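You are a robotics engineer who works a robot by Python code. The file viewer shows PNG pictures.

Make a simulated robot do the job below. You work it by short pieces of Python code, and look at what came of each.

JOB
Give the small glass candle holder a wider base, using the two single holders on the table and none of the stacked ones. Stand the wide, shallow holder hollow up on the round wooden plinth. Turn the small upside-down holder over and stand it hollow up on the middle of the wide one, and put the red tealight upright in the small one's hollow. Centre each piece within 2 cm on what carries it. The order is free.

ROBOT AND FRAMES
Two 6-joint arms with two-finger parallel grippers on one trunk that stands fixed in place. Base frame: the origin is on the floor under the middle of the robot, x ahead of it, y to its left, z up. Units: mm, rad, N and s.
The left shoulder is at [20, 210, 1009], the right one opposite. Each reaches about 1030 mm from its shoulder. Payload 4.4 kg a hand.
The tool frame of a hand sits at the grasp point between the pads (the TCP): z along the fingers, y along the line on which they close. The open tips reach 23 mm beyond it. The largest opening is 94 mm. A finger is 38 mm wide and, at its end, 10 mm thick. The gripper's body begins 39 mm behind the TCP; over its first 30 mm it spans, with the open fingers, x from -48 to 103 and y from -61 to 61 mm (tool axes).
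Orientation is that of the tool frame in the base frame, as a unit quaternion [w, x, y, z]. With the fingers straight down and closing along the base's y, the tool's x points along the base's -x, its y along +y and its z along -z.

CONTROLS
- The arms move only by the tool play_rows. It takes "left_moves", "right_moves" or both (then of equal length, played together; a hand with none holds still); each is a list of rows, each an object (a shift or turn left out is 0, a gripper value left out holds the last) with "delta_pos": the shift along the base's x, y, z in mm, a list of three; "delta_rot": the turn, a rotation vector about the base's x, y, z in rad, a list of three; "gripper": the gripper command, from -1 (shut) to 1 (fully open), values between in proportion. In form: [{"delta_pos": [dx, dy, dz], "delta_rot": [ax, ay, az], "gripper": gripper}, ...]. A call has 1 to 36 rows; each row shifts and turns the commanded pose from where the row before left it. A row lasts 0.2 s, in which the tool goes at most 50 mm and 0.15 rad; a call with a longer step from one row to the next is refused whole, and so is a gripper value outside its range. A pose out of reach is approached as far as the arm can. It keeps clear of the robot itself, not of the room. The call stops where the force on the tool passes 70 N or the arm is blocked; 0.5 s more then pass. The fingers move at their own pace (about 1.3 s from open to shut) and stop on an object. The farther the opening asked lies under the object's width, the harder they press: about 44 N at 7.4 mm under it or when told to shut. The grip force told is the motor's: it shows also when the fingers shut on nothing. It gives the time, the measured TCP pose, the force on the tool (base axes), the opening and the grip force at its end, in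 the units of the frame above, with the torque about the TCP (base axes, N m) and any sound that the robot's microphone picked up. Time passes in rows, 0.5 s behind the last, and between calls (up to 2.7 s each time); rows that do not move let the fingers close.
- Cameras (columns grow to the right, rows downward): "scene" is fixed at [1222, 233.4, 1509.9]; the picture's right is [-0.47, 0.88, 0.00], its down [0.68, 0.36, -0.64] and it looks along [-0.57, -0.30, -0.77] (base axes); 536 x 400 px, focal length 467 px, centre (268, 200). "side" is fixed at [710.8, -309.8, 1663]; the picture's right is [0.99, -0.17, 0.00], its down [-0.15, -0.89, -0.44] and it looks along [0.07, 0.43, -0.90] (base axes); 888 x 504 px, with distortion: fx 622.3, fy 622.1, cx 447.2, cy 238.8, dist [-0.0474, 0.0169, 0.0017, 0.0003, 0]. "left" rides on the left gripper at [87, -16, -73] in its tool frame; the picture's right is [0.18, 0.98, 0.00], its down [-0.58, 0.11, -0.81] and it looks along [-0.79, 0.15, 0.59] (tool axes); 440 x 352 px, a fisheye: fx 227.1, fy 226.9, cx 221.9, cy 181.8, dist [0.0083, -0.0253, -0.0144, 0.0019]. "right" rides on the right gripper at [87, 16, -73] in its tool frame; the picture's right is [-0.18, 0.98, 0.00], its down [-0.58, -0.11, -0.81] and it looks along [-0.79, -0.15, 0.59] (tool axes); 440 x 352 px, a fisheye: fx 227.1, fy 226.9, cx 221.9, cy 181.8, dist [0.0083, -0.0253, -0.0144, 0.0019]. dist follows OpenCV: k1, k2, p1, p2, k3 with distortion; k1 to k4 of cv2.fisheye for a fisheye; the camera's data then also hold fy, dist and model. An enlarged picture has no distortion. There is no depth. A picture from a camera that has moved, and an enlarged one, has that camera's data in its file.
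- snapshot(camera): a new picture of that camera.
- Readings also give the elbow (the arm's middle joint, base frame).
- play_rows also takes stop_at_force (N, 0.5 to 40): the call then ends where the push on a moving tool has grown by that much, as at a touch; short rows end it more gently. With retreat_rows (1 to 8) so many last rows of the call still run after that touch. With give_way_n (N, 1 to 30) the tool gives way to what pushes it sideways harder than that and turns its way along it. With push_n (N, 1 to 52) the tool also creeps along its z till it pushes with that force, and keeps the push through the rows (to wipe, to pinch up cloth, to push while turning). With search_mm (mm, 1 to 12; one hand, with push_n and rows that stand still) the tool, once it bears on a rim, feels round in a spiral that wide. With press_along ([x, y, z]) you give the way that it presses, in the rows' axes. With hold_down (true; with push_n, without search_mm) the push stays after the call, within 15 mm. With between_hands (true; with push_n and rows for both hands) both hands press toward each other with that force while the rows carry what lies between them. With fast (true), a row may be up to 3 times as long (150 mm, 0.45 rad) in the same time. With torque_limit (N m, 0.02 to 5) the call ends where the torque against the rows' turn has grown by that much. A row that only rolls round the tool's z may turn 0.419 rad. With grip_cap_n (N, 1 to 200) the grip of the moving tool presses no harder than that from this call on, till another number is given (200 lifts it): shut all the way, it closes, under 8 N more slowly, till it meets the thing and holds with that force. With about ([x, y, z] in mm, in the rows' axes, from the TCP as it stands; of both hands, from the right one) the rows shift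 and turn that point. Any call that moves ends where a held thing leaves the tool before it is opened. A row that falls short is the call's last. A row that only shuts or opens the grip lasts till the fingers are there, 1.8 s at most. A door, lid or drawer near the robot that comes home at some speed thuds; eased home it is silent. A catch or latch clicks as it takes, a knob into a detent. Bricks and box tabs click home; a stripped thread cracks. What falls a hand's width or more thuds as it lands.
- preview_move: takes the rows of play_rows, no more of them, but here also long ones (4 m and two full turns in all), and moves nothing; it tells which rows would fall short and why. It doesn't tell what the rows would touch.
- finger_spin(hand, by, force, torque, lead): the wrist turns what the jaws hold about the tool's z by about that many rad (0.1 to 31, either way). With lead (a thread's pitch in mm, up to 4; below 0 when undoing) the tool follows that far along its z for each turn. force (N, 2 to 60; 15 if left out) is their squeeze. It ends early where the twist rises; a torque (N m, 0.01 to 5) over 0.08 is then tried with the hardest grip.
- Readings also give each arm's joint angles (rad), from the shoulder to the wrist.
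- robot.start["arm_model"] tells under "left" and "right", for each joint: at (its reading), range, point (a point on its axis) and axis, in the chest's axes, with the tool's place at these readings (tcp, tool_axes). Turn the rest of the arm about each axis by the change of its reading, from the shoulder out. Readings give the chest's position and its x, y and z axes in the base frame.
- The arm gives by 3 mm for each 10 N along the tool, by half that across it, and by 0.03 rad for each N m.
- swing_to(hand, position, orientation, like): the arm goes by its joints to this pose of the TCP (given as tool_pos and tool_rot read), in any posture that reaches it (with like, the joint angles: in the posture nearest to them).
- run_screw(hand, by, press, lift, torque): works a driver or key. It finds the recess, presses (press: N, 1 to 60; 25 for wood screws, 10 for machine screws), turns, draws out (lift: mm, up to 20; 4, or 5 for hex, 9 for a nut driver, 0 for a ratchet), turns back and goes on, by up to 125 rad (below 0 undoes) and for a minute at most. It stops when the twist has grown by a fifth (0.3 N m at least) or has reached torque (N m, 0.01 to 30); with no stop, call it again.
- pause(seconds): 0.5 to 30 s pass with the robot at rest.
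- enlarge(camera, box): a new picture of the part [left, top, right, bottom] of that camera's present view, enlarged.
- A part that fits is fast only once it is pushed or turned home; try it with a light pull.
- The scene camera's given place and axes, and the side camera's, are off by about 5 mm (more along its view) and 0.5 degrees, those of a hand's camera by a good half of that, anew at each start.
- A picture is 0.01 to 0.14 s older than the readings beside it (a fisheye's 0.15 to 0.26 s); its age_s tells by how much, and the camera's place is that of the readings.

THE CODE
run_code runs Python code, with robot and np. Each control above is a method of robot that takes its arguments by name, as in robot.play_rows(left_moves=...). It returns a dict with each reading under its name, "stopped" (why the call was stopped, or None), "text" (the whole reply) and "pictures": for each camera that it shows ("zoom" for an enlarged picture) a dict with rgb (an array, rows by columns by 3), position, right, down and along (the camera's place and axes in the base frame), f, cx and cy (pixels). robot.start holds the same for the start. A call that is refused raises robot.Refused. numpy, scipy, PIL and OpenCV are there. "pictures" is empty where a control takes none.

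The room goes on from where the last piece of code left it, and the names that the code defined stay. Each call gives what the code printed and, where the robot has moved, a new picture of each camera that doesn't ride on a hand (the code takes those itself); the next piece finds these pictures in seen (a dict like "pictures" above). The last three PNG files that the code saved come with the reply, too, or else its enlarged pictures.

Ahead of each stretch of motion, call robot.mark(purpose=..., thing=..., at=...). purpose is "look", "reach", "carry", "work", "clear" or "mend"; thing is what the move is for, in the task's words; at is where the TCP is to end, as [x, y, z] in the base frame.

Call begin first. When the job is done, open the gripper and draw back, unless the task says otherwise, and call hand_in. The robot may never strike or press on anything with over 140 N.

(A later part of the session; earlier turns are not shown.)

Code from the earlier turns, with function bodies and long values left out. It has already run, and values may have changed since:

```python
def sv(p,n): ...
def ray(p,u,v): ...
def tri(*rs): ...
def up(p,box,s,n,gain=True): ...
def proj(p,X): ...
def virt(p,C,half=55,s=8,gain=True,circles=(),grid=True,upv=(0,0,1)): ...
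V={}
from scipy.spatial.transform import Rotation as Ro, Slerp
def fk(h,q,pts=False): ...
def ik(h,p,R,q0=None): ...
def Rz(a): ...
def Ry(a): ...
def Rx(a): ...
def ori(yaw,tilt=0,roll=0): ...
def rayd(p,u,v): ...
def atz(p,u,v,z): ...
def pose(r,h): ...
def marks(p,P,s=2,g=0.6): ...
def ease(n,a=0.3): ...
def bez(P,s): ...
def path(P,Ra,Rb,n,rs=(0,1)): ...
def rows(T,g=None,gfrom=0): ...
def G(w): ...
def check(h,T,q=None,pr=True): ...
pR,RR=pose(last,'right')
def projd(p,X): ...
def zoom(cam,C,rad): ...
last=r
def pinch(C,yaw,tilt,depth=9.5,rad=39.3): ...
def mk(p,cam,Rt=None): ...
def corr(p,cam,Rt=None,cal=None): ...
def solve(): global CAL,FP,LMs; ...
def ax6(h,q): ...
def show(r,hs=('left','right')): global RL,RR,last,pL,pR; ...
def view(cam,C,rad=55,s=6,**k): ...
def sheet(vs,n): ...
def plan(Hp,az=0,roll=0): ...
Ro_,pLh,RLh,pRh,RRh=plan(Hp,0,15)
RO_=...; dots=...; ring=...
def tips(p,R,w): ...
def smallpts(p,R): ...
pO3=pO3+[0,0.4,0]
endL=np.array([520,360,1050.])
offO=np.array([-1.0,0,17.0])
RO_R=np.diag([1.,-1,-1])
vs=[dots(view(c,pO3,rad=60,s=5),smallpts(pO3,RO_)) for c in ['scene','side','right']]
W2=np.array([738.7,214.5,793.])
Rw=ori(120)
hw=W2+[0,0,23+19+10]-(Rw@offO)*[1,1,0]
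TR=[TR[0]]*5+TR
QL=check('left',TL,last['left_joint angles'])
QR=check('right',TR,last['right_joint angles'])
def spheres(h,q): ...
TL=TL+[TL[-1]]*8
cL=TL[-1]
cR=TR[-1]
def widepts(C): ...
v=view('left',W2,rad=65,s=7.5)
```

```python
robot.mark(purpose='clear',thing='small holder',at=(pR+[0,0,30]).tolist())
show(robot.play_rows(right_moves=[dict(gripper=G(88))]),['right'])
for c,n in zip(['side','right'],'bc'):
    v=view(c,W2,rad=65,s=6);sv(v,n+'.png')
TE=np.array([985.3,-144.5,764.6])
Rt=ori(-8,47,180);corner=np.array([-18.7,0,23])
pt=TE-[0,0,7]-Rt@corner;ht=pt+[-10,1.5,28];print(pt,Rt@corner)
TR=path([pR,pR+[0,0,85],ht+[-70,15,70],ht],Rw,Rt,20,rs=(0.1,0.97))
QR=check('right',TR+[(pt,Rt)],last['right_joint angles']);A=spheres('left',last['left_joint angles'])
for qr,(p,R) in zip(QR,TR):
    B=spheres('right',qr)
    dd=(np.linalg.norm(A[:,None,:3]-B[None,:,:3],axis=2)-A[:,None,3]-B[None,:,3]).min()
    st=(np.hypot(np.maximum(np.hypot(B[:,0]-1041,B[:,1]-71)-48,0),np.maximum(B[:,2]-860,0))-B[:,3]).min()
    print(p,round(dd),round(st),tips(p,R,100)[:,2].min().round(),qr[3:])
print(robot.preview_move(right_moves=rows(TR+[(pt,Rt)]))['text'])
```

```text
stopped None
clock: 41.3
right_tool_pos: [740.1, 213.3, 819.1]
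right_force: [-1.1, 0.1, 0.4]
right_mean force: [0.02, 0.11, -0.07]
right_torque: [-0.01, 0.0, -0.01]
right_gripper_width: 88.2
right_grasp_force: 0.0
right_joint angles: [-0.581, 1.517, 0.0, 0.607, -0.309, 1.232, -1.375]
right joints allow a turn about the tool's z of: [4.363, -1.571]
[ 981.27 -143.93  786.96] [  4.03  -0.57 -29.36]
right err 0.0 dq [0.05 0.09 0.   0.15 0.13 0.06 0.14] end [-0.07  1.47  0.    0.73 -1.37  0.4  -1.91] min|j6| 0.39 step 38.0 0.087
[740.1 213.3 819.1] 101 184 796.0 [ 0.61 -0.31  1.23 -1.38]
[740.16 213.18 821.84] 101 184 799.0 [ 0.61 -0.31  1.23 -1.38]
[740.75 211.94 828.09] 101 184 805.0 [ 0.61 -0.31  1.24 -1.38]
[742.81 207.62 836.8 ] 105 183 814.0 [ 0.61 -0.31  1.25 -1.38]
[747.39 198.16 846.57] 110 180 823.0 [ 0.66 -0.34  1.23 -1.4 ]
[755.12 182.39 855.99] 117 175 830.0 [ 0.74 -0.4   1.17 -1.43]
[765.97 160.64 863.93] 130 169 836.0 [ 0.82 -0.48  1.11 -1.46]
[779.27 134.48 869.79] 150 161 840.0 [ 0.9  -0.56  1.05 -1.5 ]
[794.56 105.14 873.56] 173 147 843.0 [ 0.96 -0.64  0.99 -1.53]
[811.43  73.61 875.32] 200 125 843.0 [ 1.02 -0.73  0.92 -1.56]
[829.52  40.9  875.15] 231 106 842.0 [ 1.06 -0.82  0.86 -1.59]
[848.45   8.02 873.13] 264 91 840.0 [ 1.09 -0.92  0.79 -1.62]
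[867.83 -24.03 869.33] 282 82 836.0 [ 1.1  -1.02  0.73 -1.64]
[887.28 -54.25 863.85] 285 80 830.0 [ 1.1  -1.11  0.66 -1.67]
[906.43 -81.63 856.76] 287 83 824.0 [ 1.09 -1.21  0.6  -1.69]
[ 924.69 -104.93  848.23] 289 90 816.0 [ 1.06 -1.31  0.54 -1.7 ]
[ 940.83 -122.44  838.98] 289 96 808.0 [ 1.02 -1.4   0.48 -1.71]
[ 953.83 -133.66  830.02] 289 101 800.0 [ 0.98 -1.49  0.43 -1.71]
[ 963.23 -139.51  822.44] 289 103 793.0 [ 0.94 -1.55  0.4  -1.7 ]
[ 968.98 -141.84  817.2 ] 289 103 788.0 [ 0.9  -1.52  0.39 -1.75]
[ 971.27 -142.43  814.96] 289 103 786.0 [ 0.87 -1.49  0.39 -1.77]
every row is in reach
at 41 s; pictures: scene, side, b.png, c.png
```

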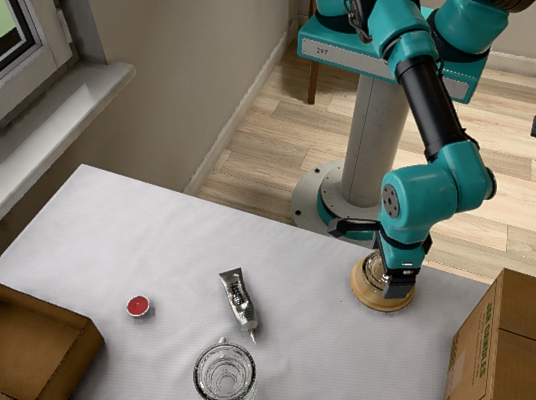

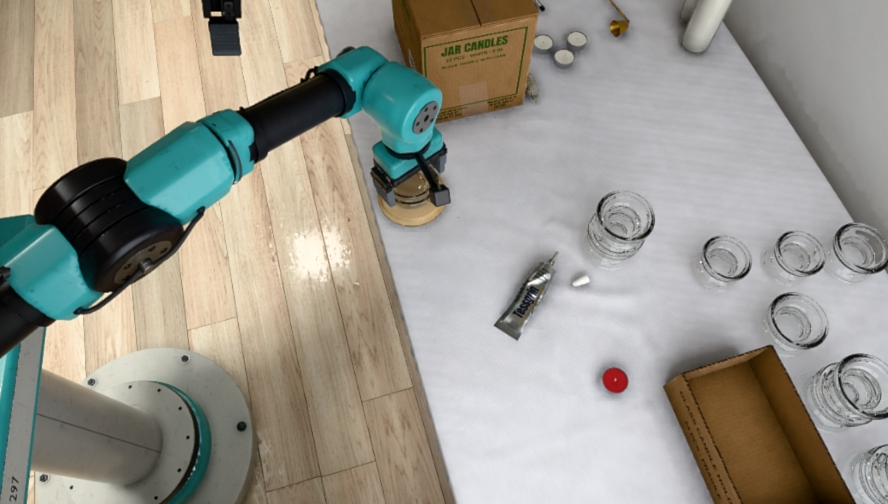

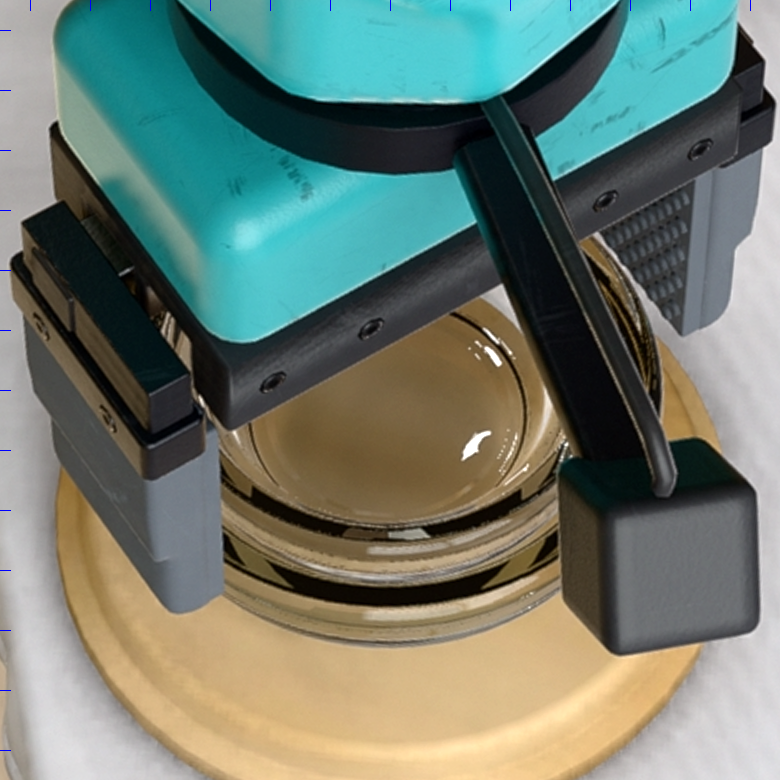

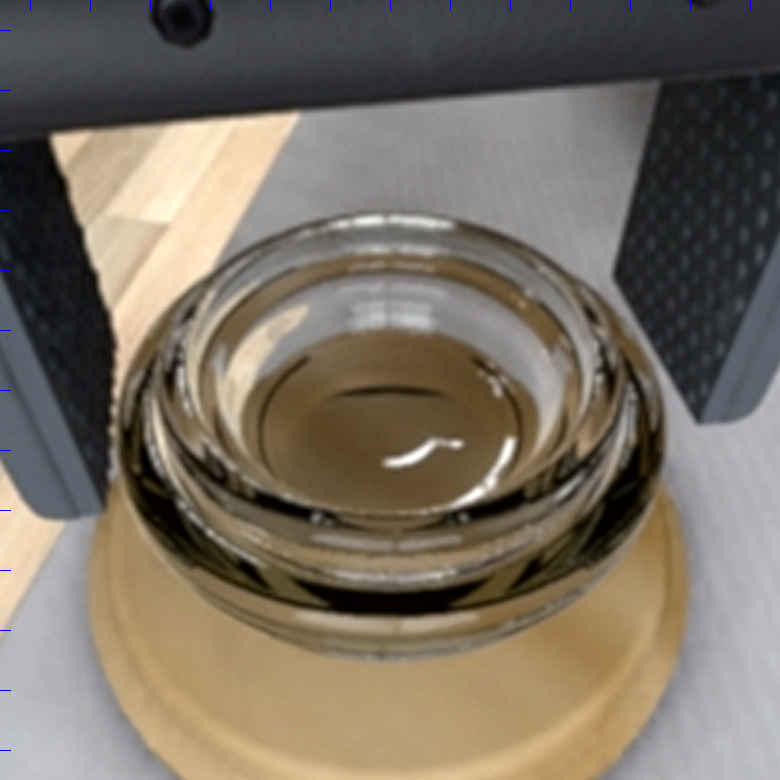

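```python
robot.mark(purpose='reach',thing='red tealight',at=pt.tolist())
show(robot.play_rows(right_moves=rows(TR,G(56),gfrom=5)+[{}]),['right']);cR=TR[-1];print(ht,Ro.from_matrix(RR@Rt.T).as_rotvec()*57.3)
def teapts(C,R=np.eye(3)): return np.vstack([ring(C,R,0,19.2),ring(C,R,-14.5,18.7)])
vs=[dots(dots(view(c,TE+[0,0,8],rad=50,s=6),teapts(TE),(0,0,255)),tips(pR,RR,last['right_gripper_width']),(0,255,0)) for c in ['scene','side','right']];sheet(vs,'a.png')
S2=np.array([739,214.5,801.5])
vs2=[dots(dots(view(c,W2-[0,0,8],rad=62,s=7),ring(S2,np.eye(3),0,35)),ring(W2,np.eye(3),-2,45.5),(0,0,255)) for c in ['scene','side']];sheet(vs2,'b.png')
```

```text
stopped None
clock: 45.8
right_tool_pos: [971.6, -142.3, 814.0]
right_force: [-0.5, -0.5, 0.5]
right_torque: [-0.02, -0.02, -0.03]
right_gripper_width: 56.3
right_grasp_force: 0.1
right_joint angles: [-0.072, 1.377, 0.0, 0.881, -1.497, 0.393, -1.766]
right joints allow a turn about the tool's z of: [4.712, -1.222]
[ 971.27 -142.43  814.96] [ 0.18  0.08 -0.18]
at 46 s; pictures: scene, side, a.png, b.png
```

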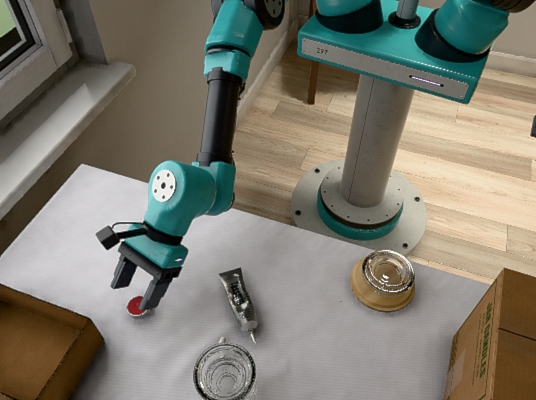

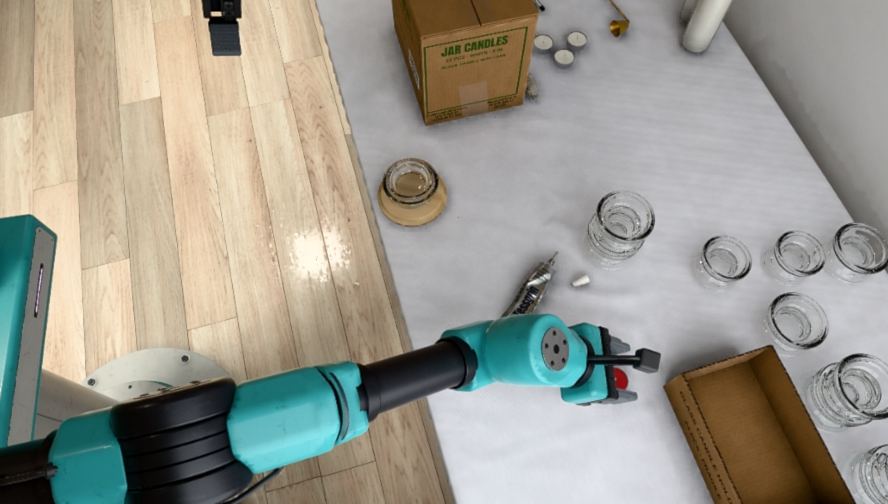

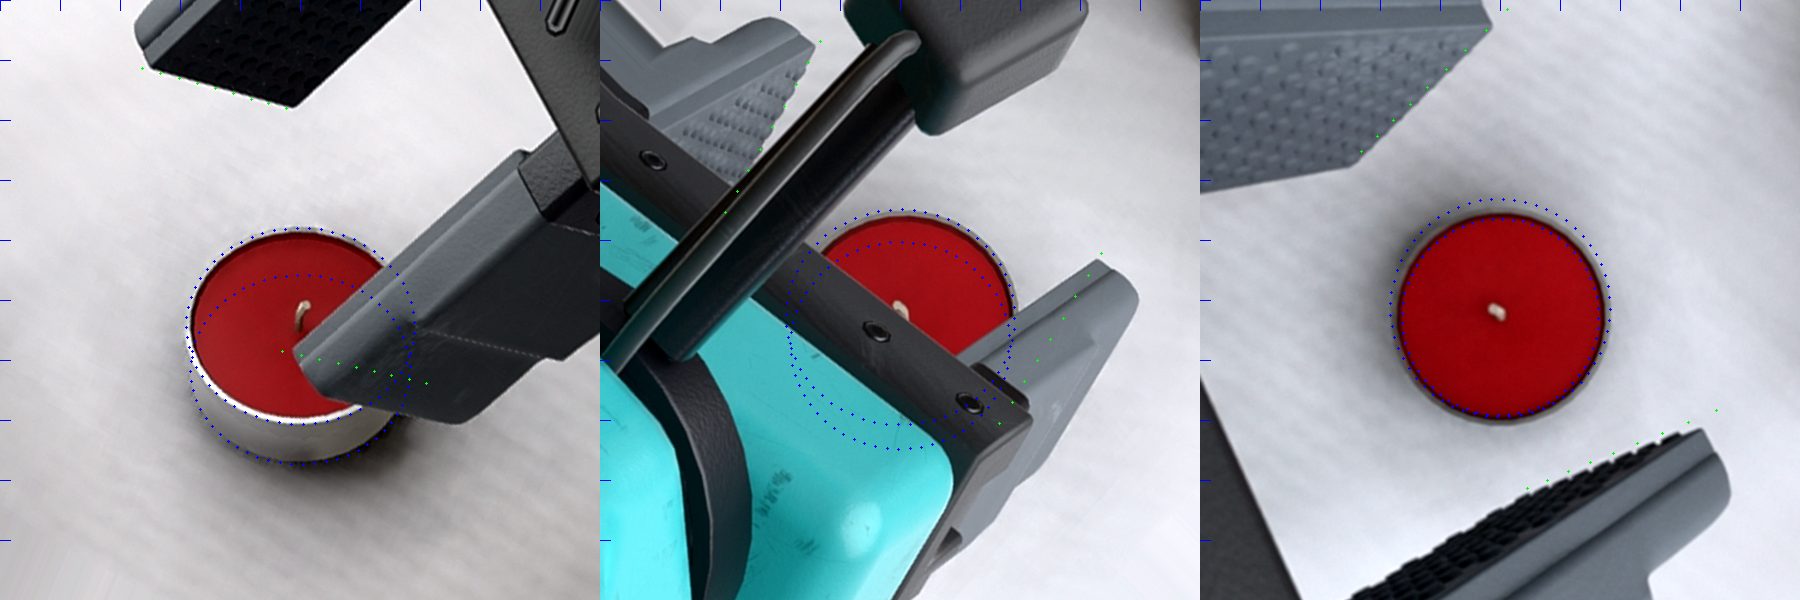

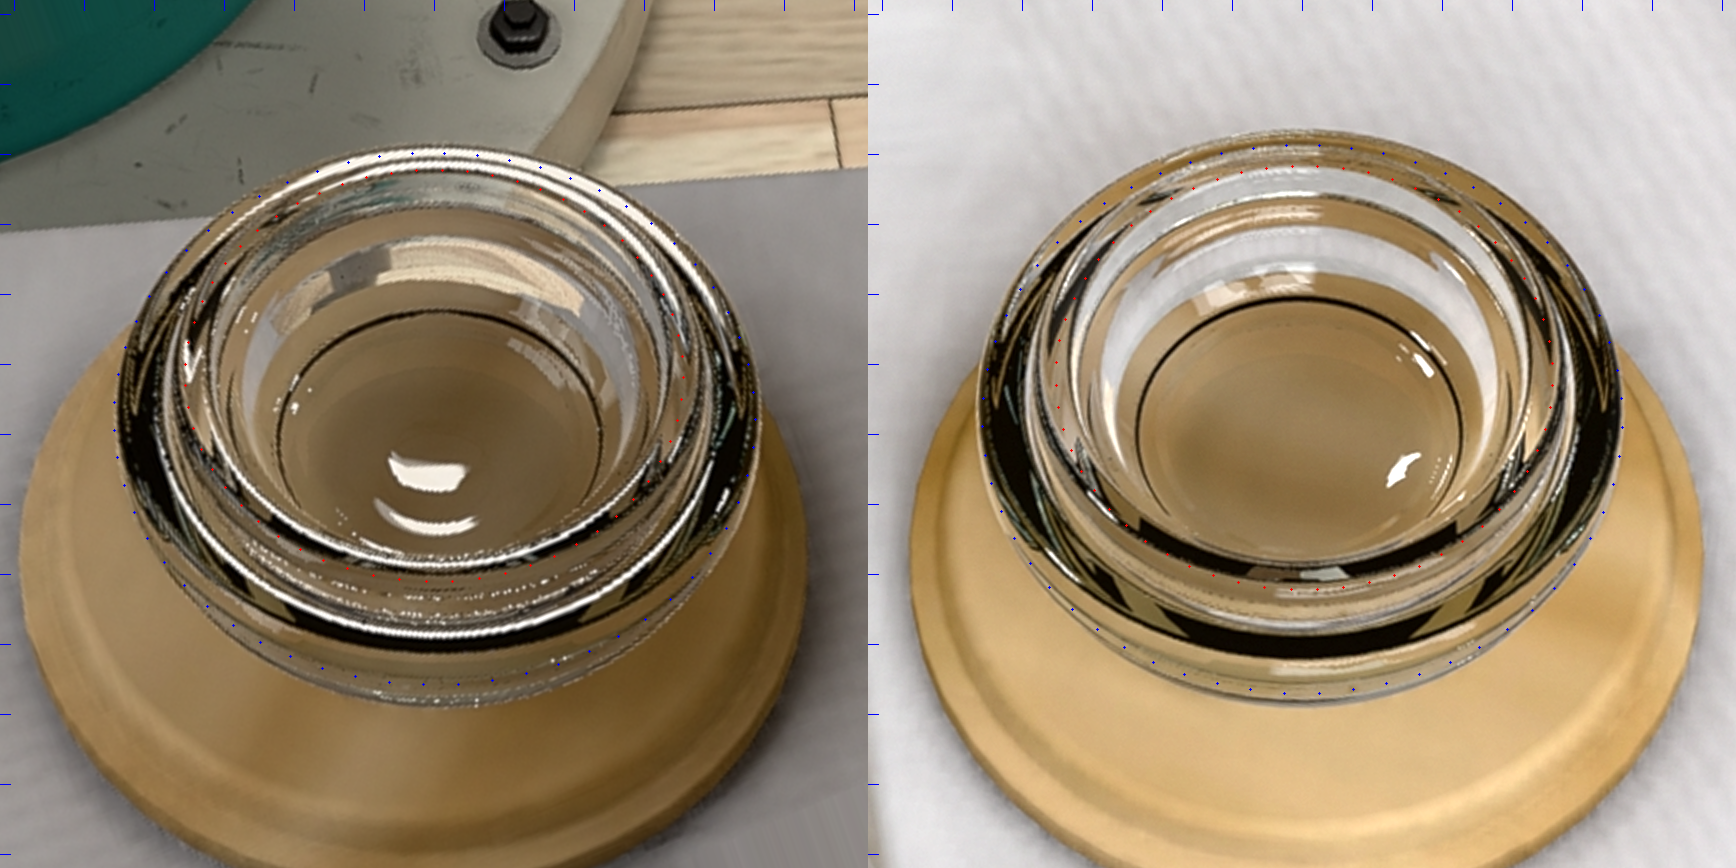

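```python
d=np.array([10.5,-2.2,-27.6]);T=path([cR[0],cR[0]+d],Rt,Rt,5)
show(robot.play_rows(right_moves=rows(T)+[{}]),['right']);cR=T[-1];print(pt,pR+RR@corner)
vs=[dots(dots(view(c,TE+[0,0,4],rad=50,s=6),teapts(TE),(0,0,255)),tips(pR,RR,last['right_gripper_width']),(0,255,0)) for c in ['scene','side','right']];sheet(vs,'a.png')
```

```text
stopped None
clock: 47.2
right_tool_pos: [980.3, -144.5, 786.8]
right_force: [0.6, 0.3, 0.0]
right_torque: [0.0, 0.03, -0.02]
right_gripper_width: 56.3
right_grasp_force: 0.1
right_joint angles: [-0.07, 1.468, 0.0, 0.735, -1.37, 0.396, -1.906]
right joints allow a turn about the tool's z of: [4.887, -1.047]
[ 981.27 -143.93  786.96] [ 984.29 -144.97  757.43]
at 47 s; pictures: scene, side, a.png
```

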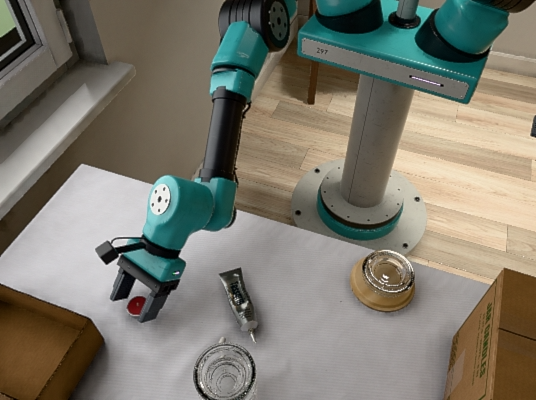

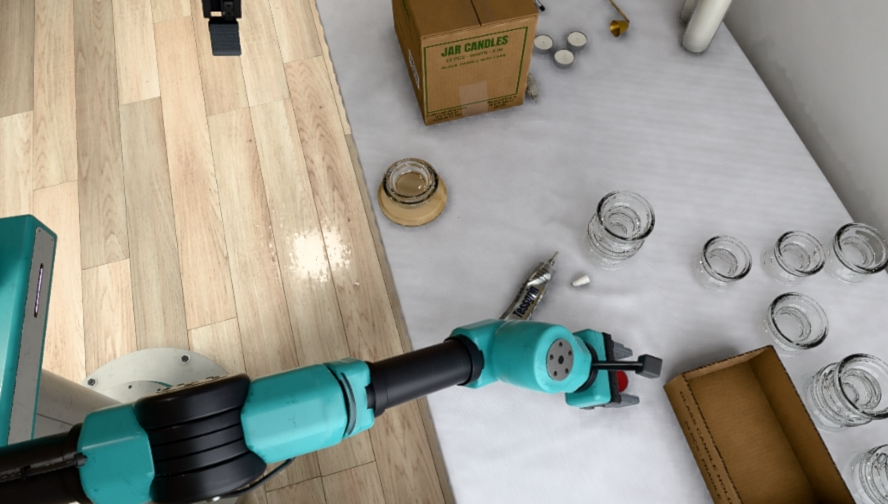

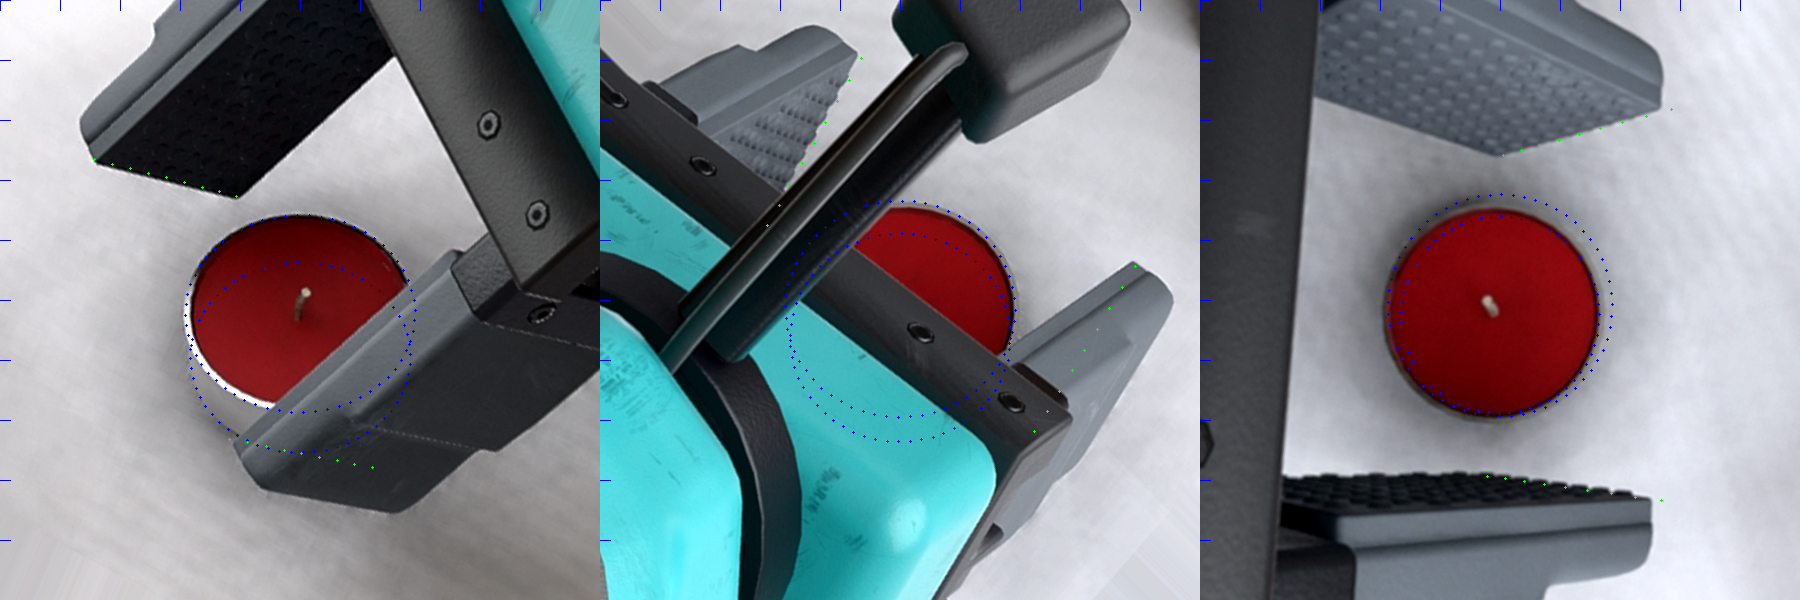

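```python
show(robot.play_rows(right_moves=[dict(gripper=-1),{}],grip_cap_n=15),['right'])
vs=[dots(dots(view(c,TE+[0,0,4],rad=50,s=6),teapts(TE),(0,0,255)),tips(pR,RR,last['right_gripper_width']),(0,255,0)) for c in ['scene','right']];sheet(vs,'a.png')
offT=Rt.T@(Rt@corner+[0,0,7.0]);print(offT,RR.T@(TE-pR))
S2=np.array([738.7,214.8,802.5])
Rq=ori(5,47,180);hq=S2+[0,0,15+10]-Rq@offT
TR=path([cR[0],cR[0]+[-15,0,90],hq+[20,-50,60],hq],Rt,Rq,18)
QR=check('right',TR+[(hq-[0,0,28],Rq)],last['right_joint angles'])
for qr,(p,R) in zip(QR,TR+[(hq-[0,0,28],Rq)]):
    B=spheres('right',qr)
    dd=(np.linalg.norm(A[:,None,:3]-B[None,:,:3],axis=2)-A[:,None,3]-B[None,:,3]).min()
    st=(np.hypot(np.maximum(np.hypot(B[:,0]-1041,B[:,1]-71)-48,0),np.maximum(B[:,2]-860,0))-B[:,3]).min()
    print(p+R@offT,round(dd),round(st),qr[3:])
print(robot.preview_move(right_moves=rows(TR+[(hq-[0,0,28],Rq)]))['text'])
```

```text
stopped None
clock: 49.2
right_tool_pos: [980.2, -144.5, 786.5]
right_force: [-0.2, 0.3, 0.1]
right_mean force: [0.13, 0.1, -0.09]
right_torque: [0.02, 0.02, 0.02]
right_gripper_width: 36.2
right_grasp_force: 12.2
right_joint angles: [-0.07, 1.468, 0.0, 0.735, -1.372, 0.396, -1.906]
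right joints allow a turn about the tool's z of: [4.887, -1.047]
[-13.58   0.    18.23] [-12.54  -0.65  18.65]
right err 0.0 dq [0.05 0.05 0.   0.1  0.11 0.03 0.12] end [-0.51  1.26  0.    1.51 -2.06  0.61 -0.92] min|j6| 0.38 step 42.9 0.016
[ 985.8 -145.2  765. ] 289 102 [ 0.72 -1.36  0.4  -1.93]
[ 985.11 -145.03  768.5 ] 289 102 [ 0.74 -1.37  0.4  -1.91]
[ 982.66 -143.36  776.7 ] 289 101 [ 0.78 -1.4   0.39 -1.88]
[ 976.93 -137.67  788.41] 289 97 [ 0.86 -1.47  0.38 -1.81]
[ 966.63 -125.57  801.99] 289 90 [ 0.95 -1.57  0.38 -1.7 ]
[ 951.47 -106.2   815.66] 289 80 [ 1.06 -1.68  0.38 -1.58]
[932.55 -80.83 827.93] 289 72 [ 1.16 -1.78  0.4  -1.46]
[911.13 -51.18 838.22] 289 70 [ 1.25 -1.86  0.42 -1.36]
[888.03 -18.44 846.44] 289 78 [ 1.33 -1.92  0.45 -1.27]
[864.05  16.2  852.52] 287 97 [ 1.39 -1.96  0.48 -1.2 ]
[840.    51.57 856.39] 271 123 [ 1.45 -1.98  0.51 -1.14]
[816.68  86.51 857.97] 231 146 [ 1.49 -1.99  0.54 -1.1 ]
[794.9  119.82 857.2 ] 193 166 [ 1.51 -1.99  0.56 -1.06]
[775.49 150.31 854.  ] 160 187 [ 1.53 -1.99  0.58 -1.03]
[759.72 176.   848.54] 133 206 [ 1.53 -1.99  0.6  -1.01]
[748.77 194.84 841.71] 113 221 [ 1.53 -1.99  0.6  -0.99]
[742.46 206.64 834.93] 102 230 [ 1.53 -2.    0.61 -0.98]
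[739.57 212.73 829.78] 97 234 [ 1.52 -2.01  0.61 -0.97]
[738.7 214.8 827.5] 96 235 [ 1.52 -2.01  0.61 -0.96]
[738.7 214.8 799.5] 104 235 [ 1.51 -2.06  0.61 -0.92]
every row is in reach
at 49 s; pictures: scene, side, a.png
```

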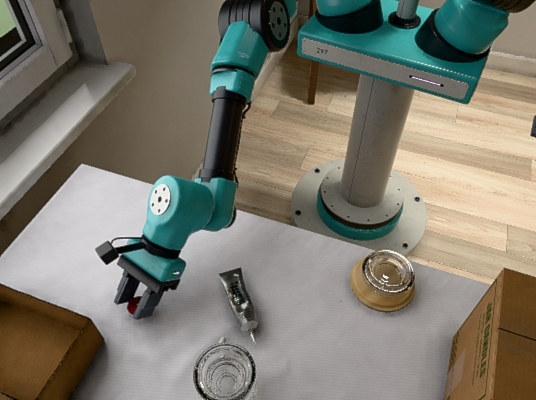

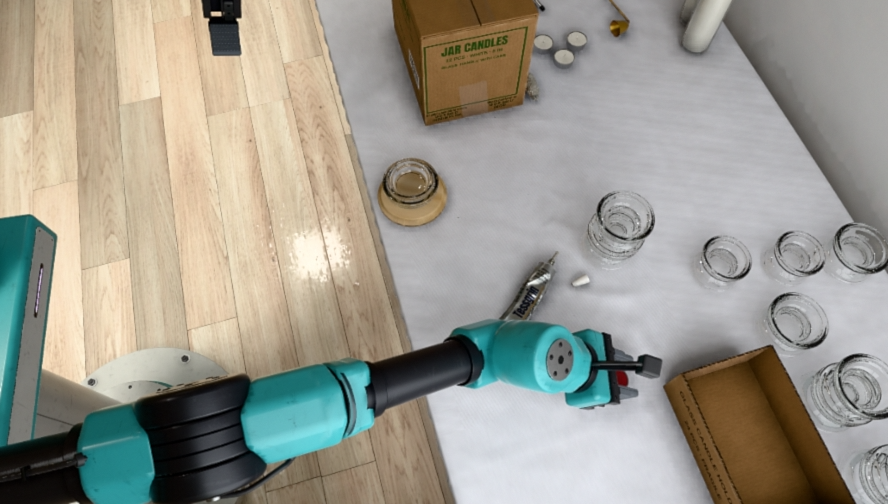

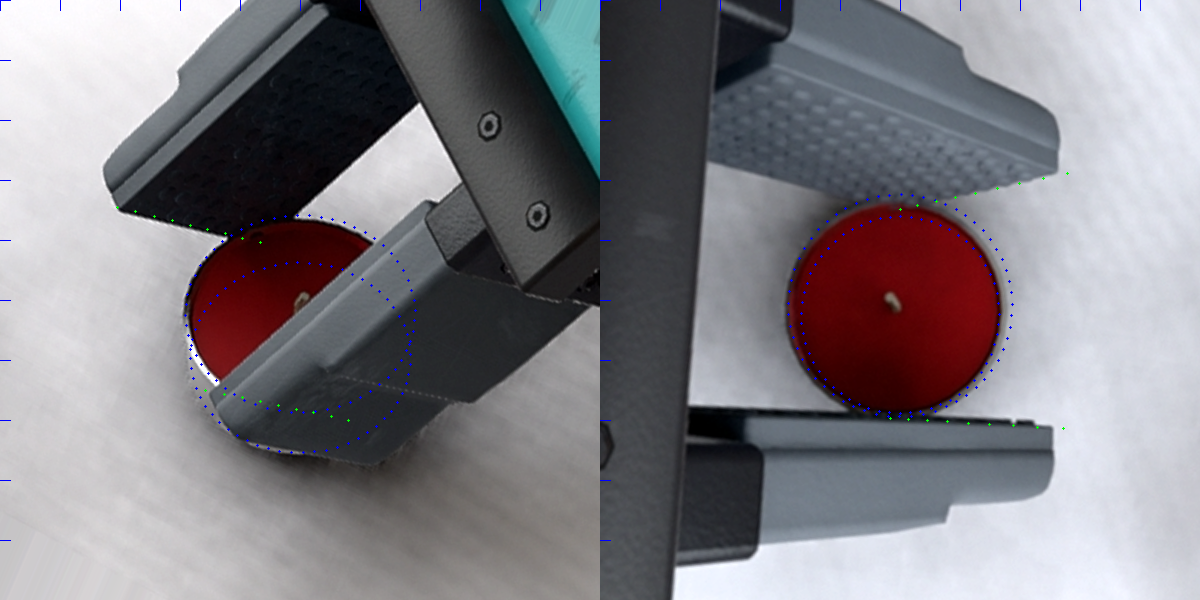

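```python
robot.mark(purpose='carry',thing='red tealight',at=(hq-[0,0,27]).tolist())
show(robot.play_rows(right_moves=rows(TR)+[{}]),['right']);cR=TR[-1];print(hq)
C=pR+RR@offT;print(C)
for c,n in zip(['scene','side','right'],'abc'):
    v=view(c,C-[0,0,10],rad=55,s=9);V['t_'+c]=v;dots(v,teapts(C),(0,0,255));dots(v,ring(S2,np.eye(3),0,35));dots(v,tips(pR,RR,last['right_gripper_width']),(0,255,0));sv(v,n+'.png')
```

```text
stopped None
clock: 53.1
right_tool_pos: [732.2, 214.9, 849.8]
right_force: [-1.2, -0.3, 0.5]
right_torque: [-0.01, -0.02, 0.01]
right_gripper_width: 36.2
right_grasp_force: 12.4
right_joint angles: [-0.529, 1.218, 0.0, 1.524, -2.005, 0.613, -0.965]
right joints allow a turn about the tool's z of: [3.84, -1.92]
[734.65 214.45 849.86]
[736.28 215.2  827.44]
at 53 s; pictures: scene, side, a.png, b.png, c.png
```

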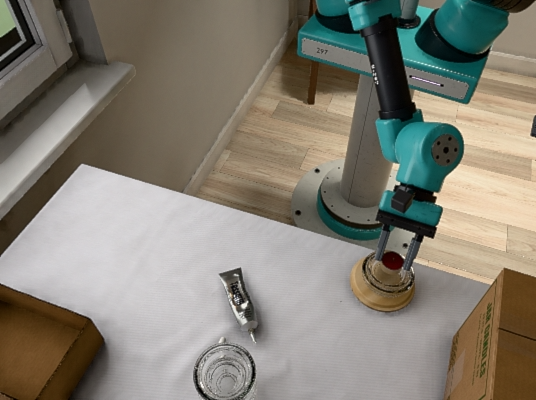

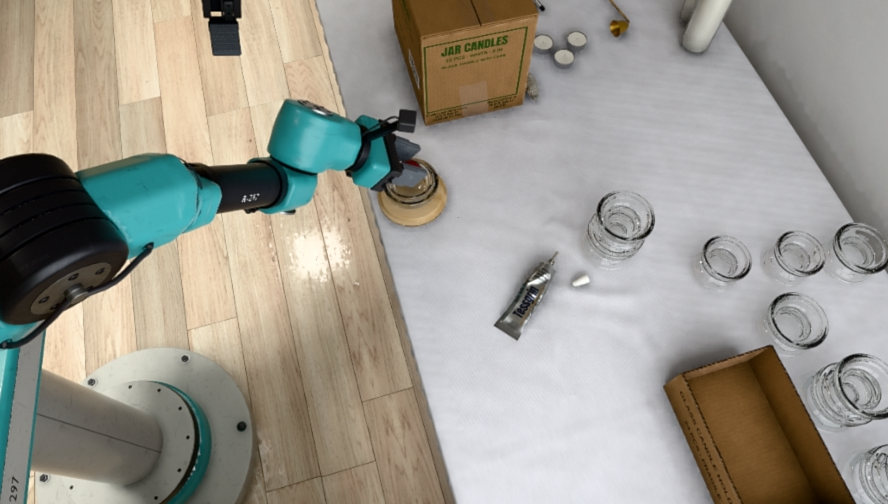

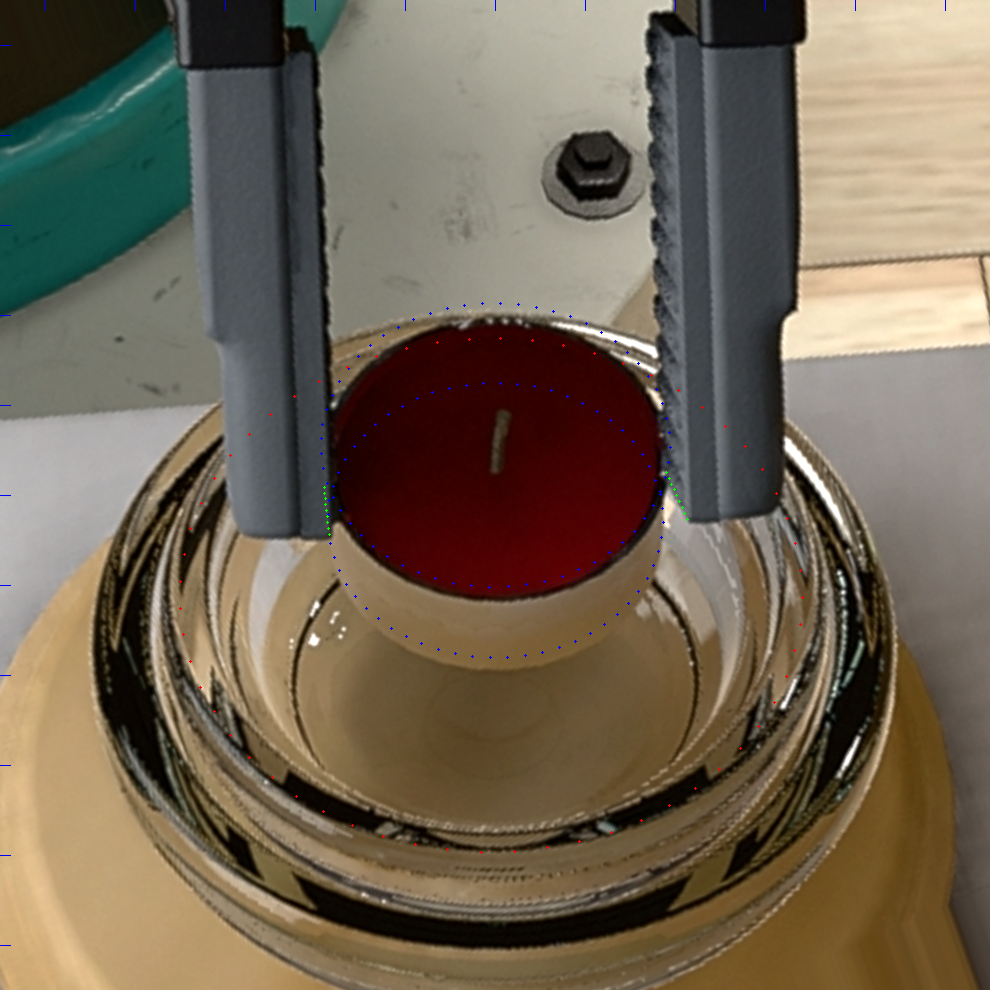

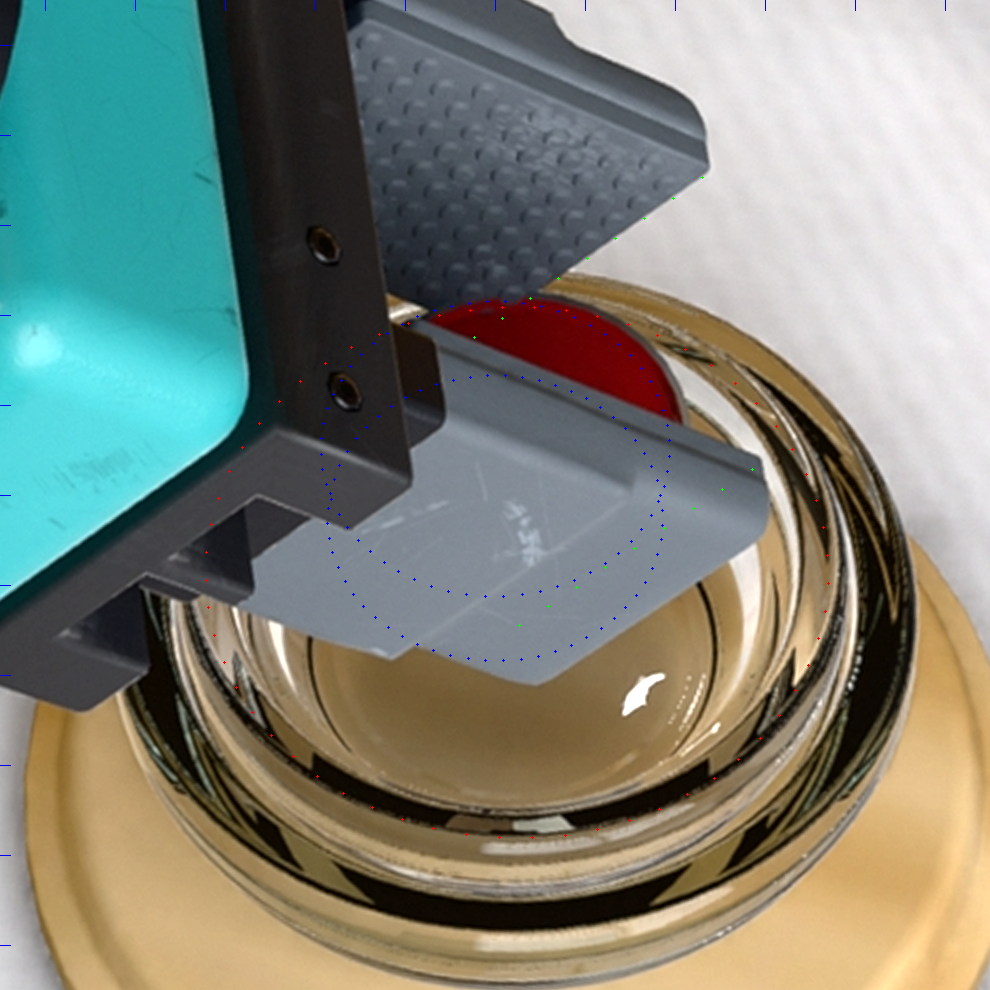

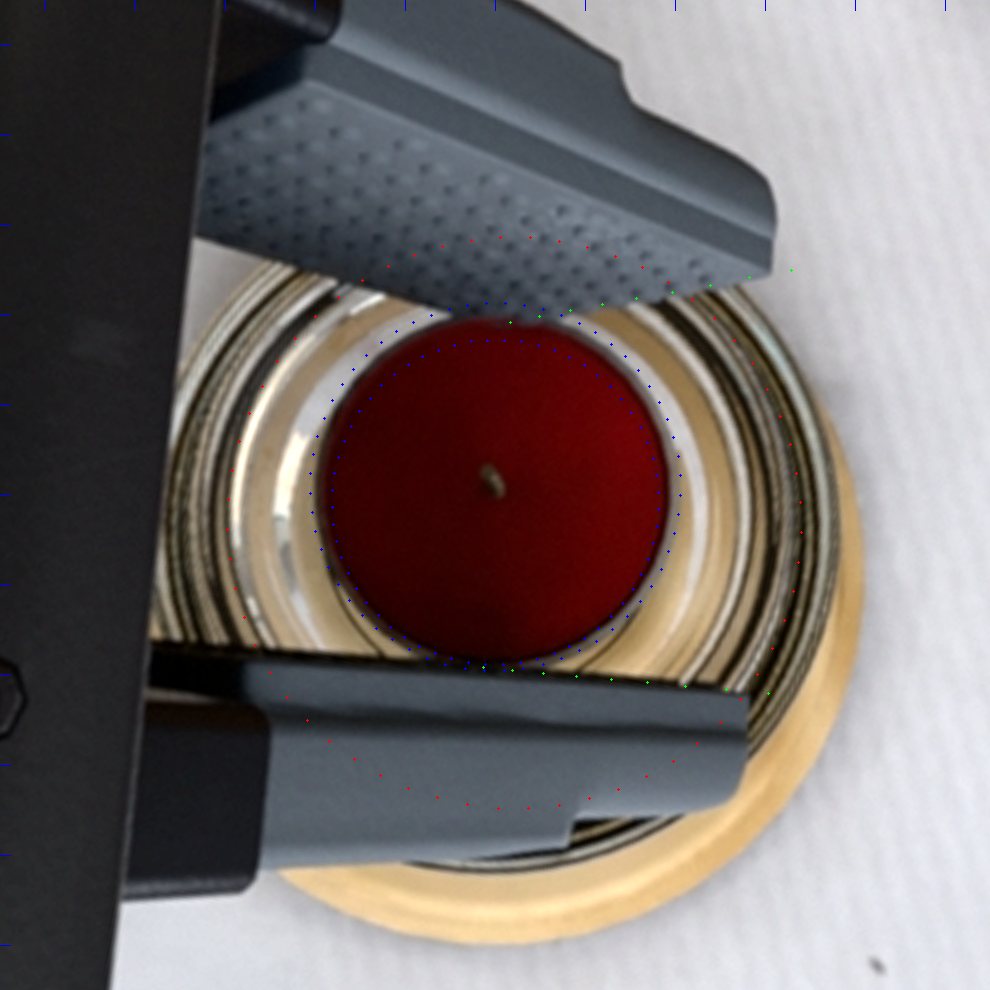

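```python
show(robot.play_rows(right_moves=[dict(delta_pos=[0.1,-0.1,-4.0])]*5+[dict(delta_pos=[0,0,-1.2])]*10+[{}],stop_at_force=4),['right'])
C=pR+RR@offT;print(C)
for c,n in zip(['scene','side','right'],'abc'):
    v=view(c,S2,rad=55,s=9);V['t_'+c]=v;dots(v,teapts(C),(0,0,255));dots(v,ring(S2,np.eye(3),0,35));sv(v,n+'.png')
```

```text
stopped stopped in row 13 (right hand): the force on the tool changed by as much as was asked; the commanded pose now lies on the row's line, as far along as the tool got
clock: 56.3
right_tool_pos: [733.9, 214.8, 823.4]
right_force: [0.7, -0.8, 1.5]
right_torque: [0.0, 0.06, 0.02]
right_gripper_width: 36.2
right_grasp_force: 12.1
right_joint angles: [-0.511, 1.26, 0.0, 1.51, -2.059, 0.618, -0.918]
right joints allow a turn about the tool's z of: [3.84, -2.094]
stopped in row 13 (right hand): the force on the tool changed by as much as was asked; the commanded pose now lies on the row's line, as far along as the tool got
[737.98 215.1  801.04]
at 56 s; pictures: scene, side, a.png, b.png, c.png
```

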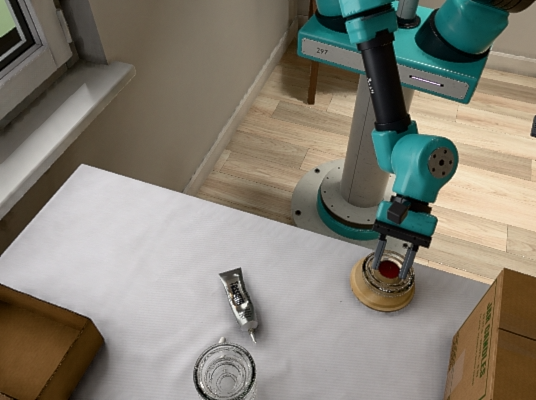

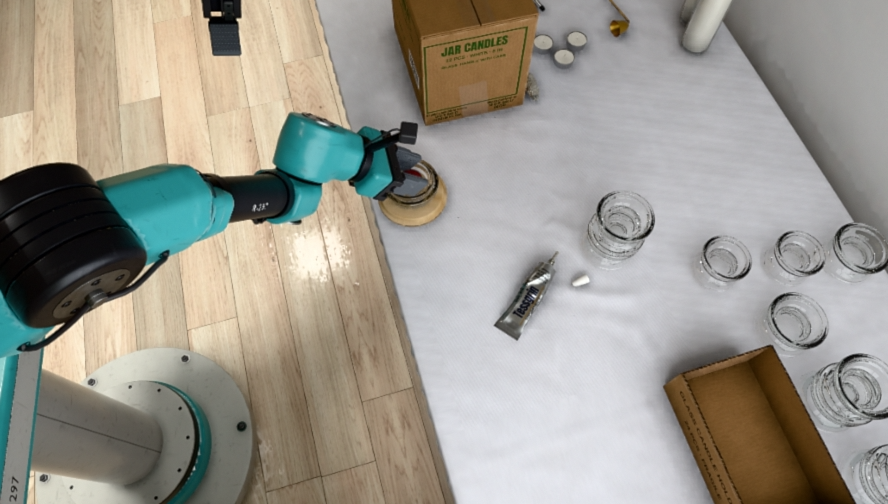

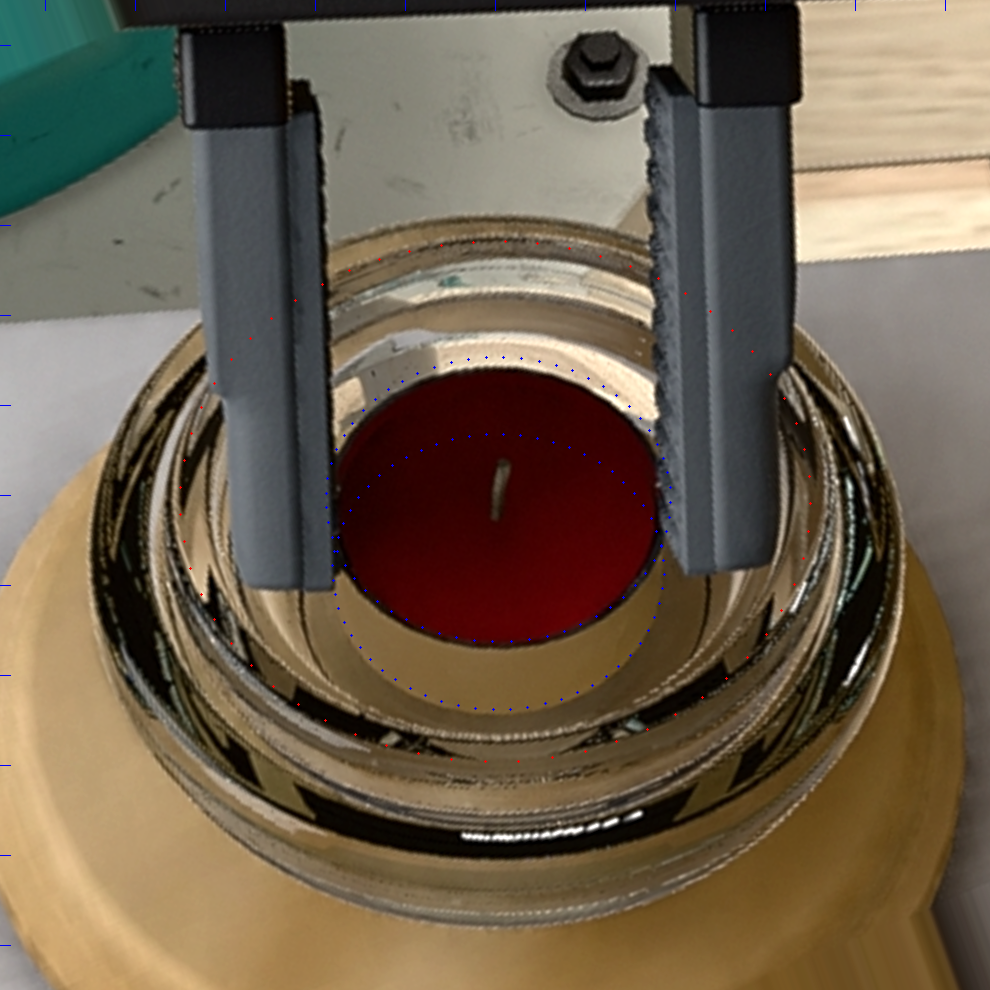

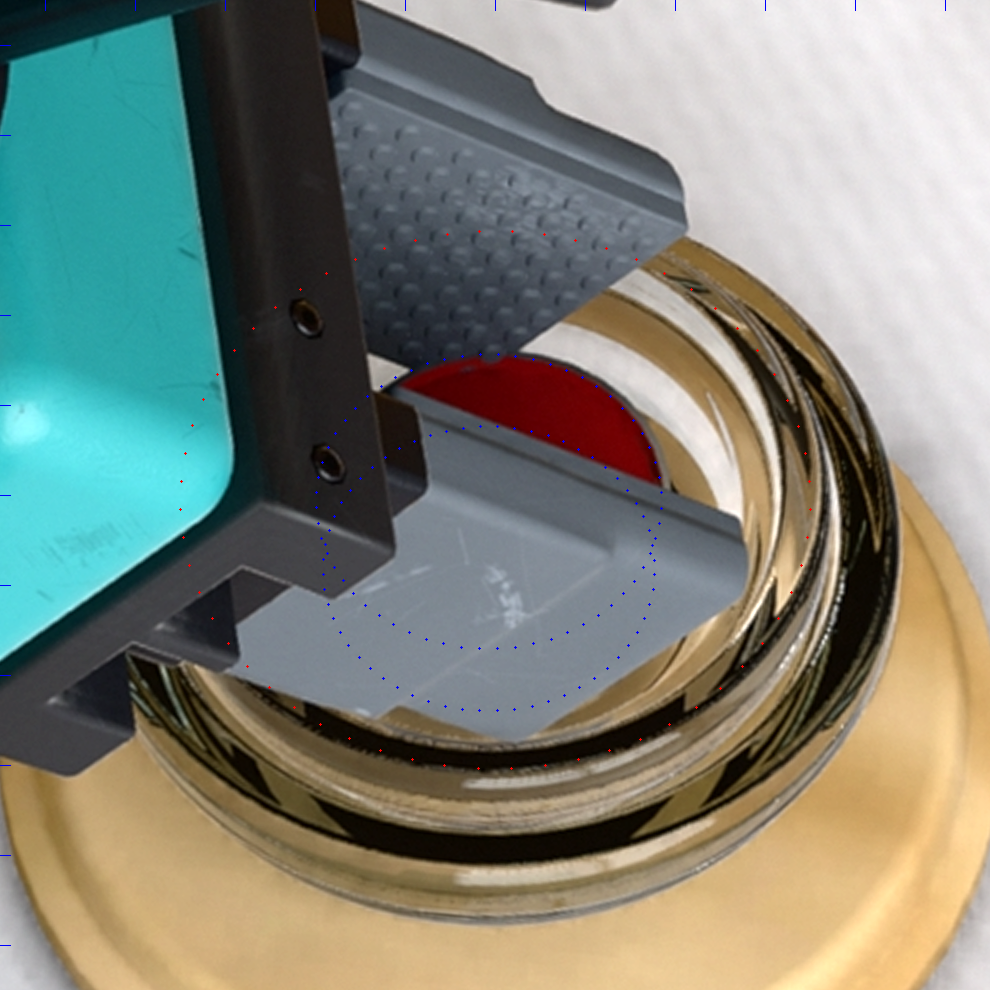

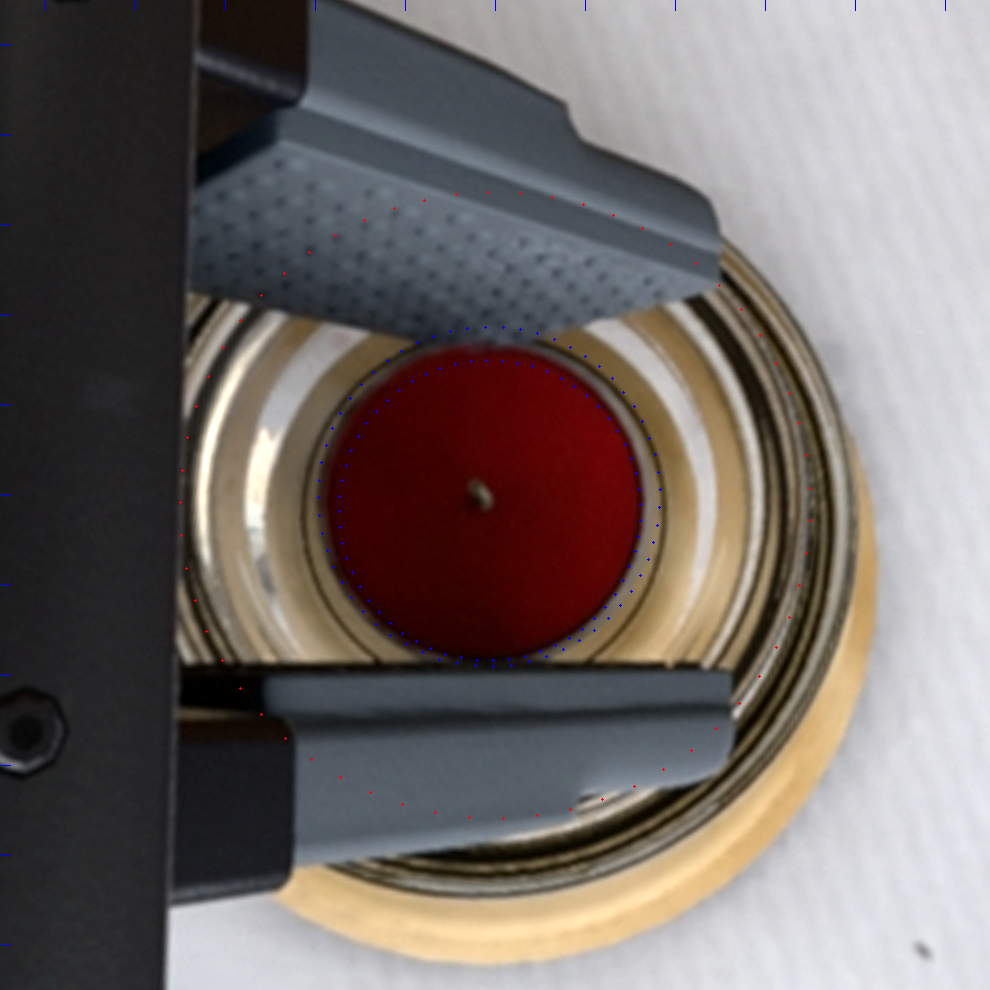

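```python
endR=np.array([650,110,960.])
robot.mark(purpose='clear',thing='red tealight',at=endR.tolist())
show(robot.play_rows(right_moves=[dict(gripper=G(39.5)),{}]),['right'])
vs=[dots(view(c,S2,rad=55,s=7),ring(S2,np.eye(3),0,35)) for c in ['scene','right']];sheet(vs,'a.png')
```

```text
stopped None
clock: 56.9
right_tool_pos: [734.2, 214.2, 822.0]
right_force: [-1.0, 0.8, -0.3]
right_mean force: [-0.73, 0.91, -0.32]
right_torque: [-0.01, 0.01, -0.01]
right_gripper_width: 37.8
right_grasp_force: 0.1
right_joint angles: [-0.51, 1.258, 0.0, 1.51, -2.059, 0.616, -0.918]
right joints allow a turn about the tool's z of: [3.84, -2.094]
at 57 s; pictures: scene, side, a.png
```

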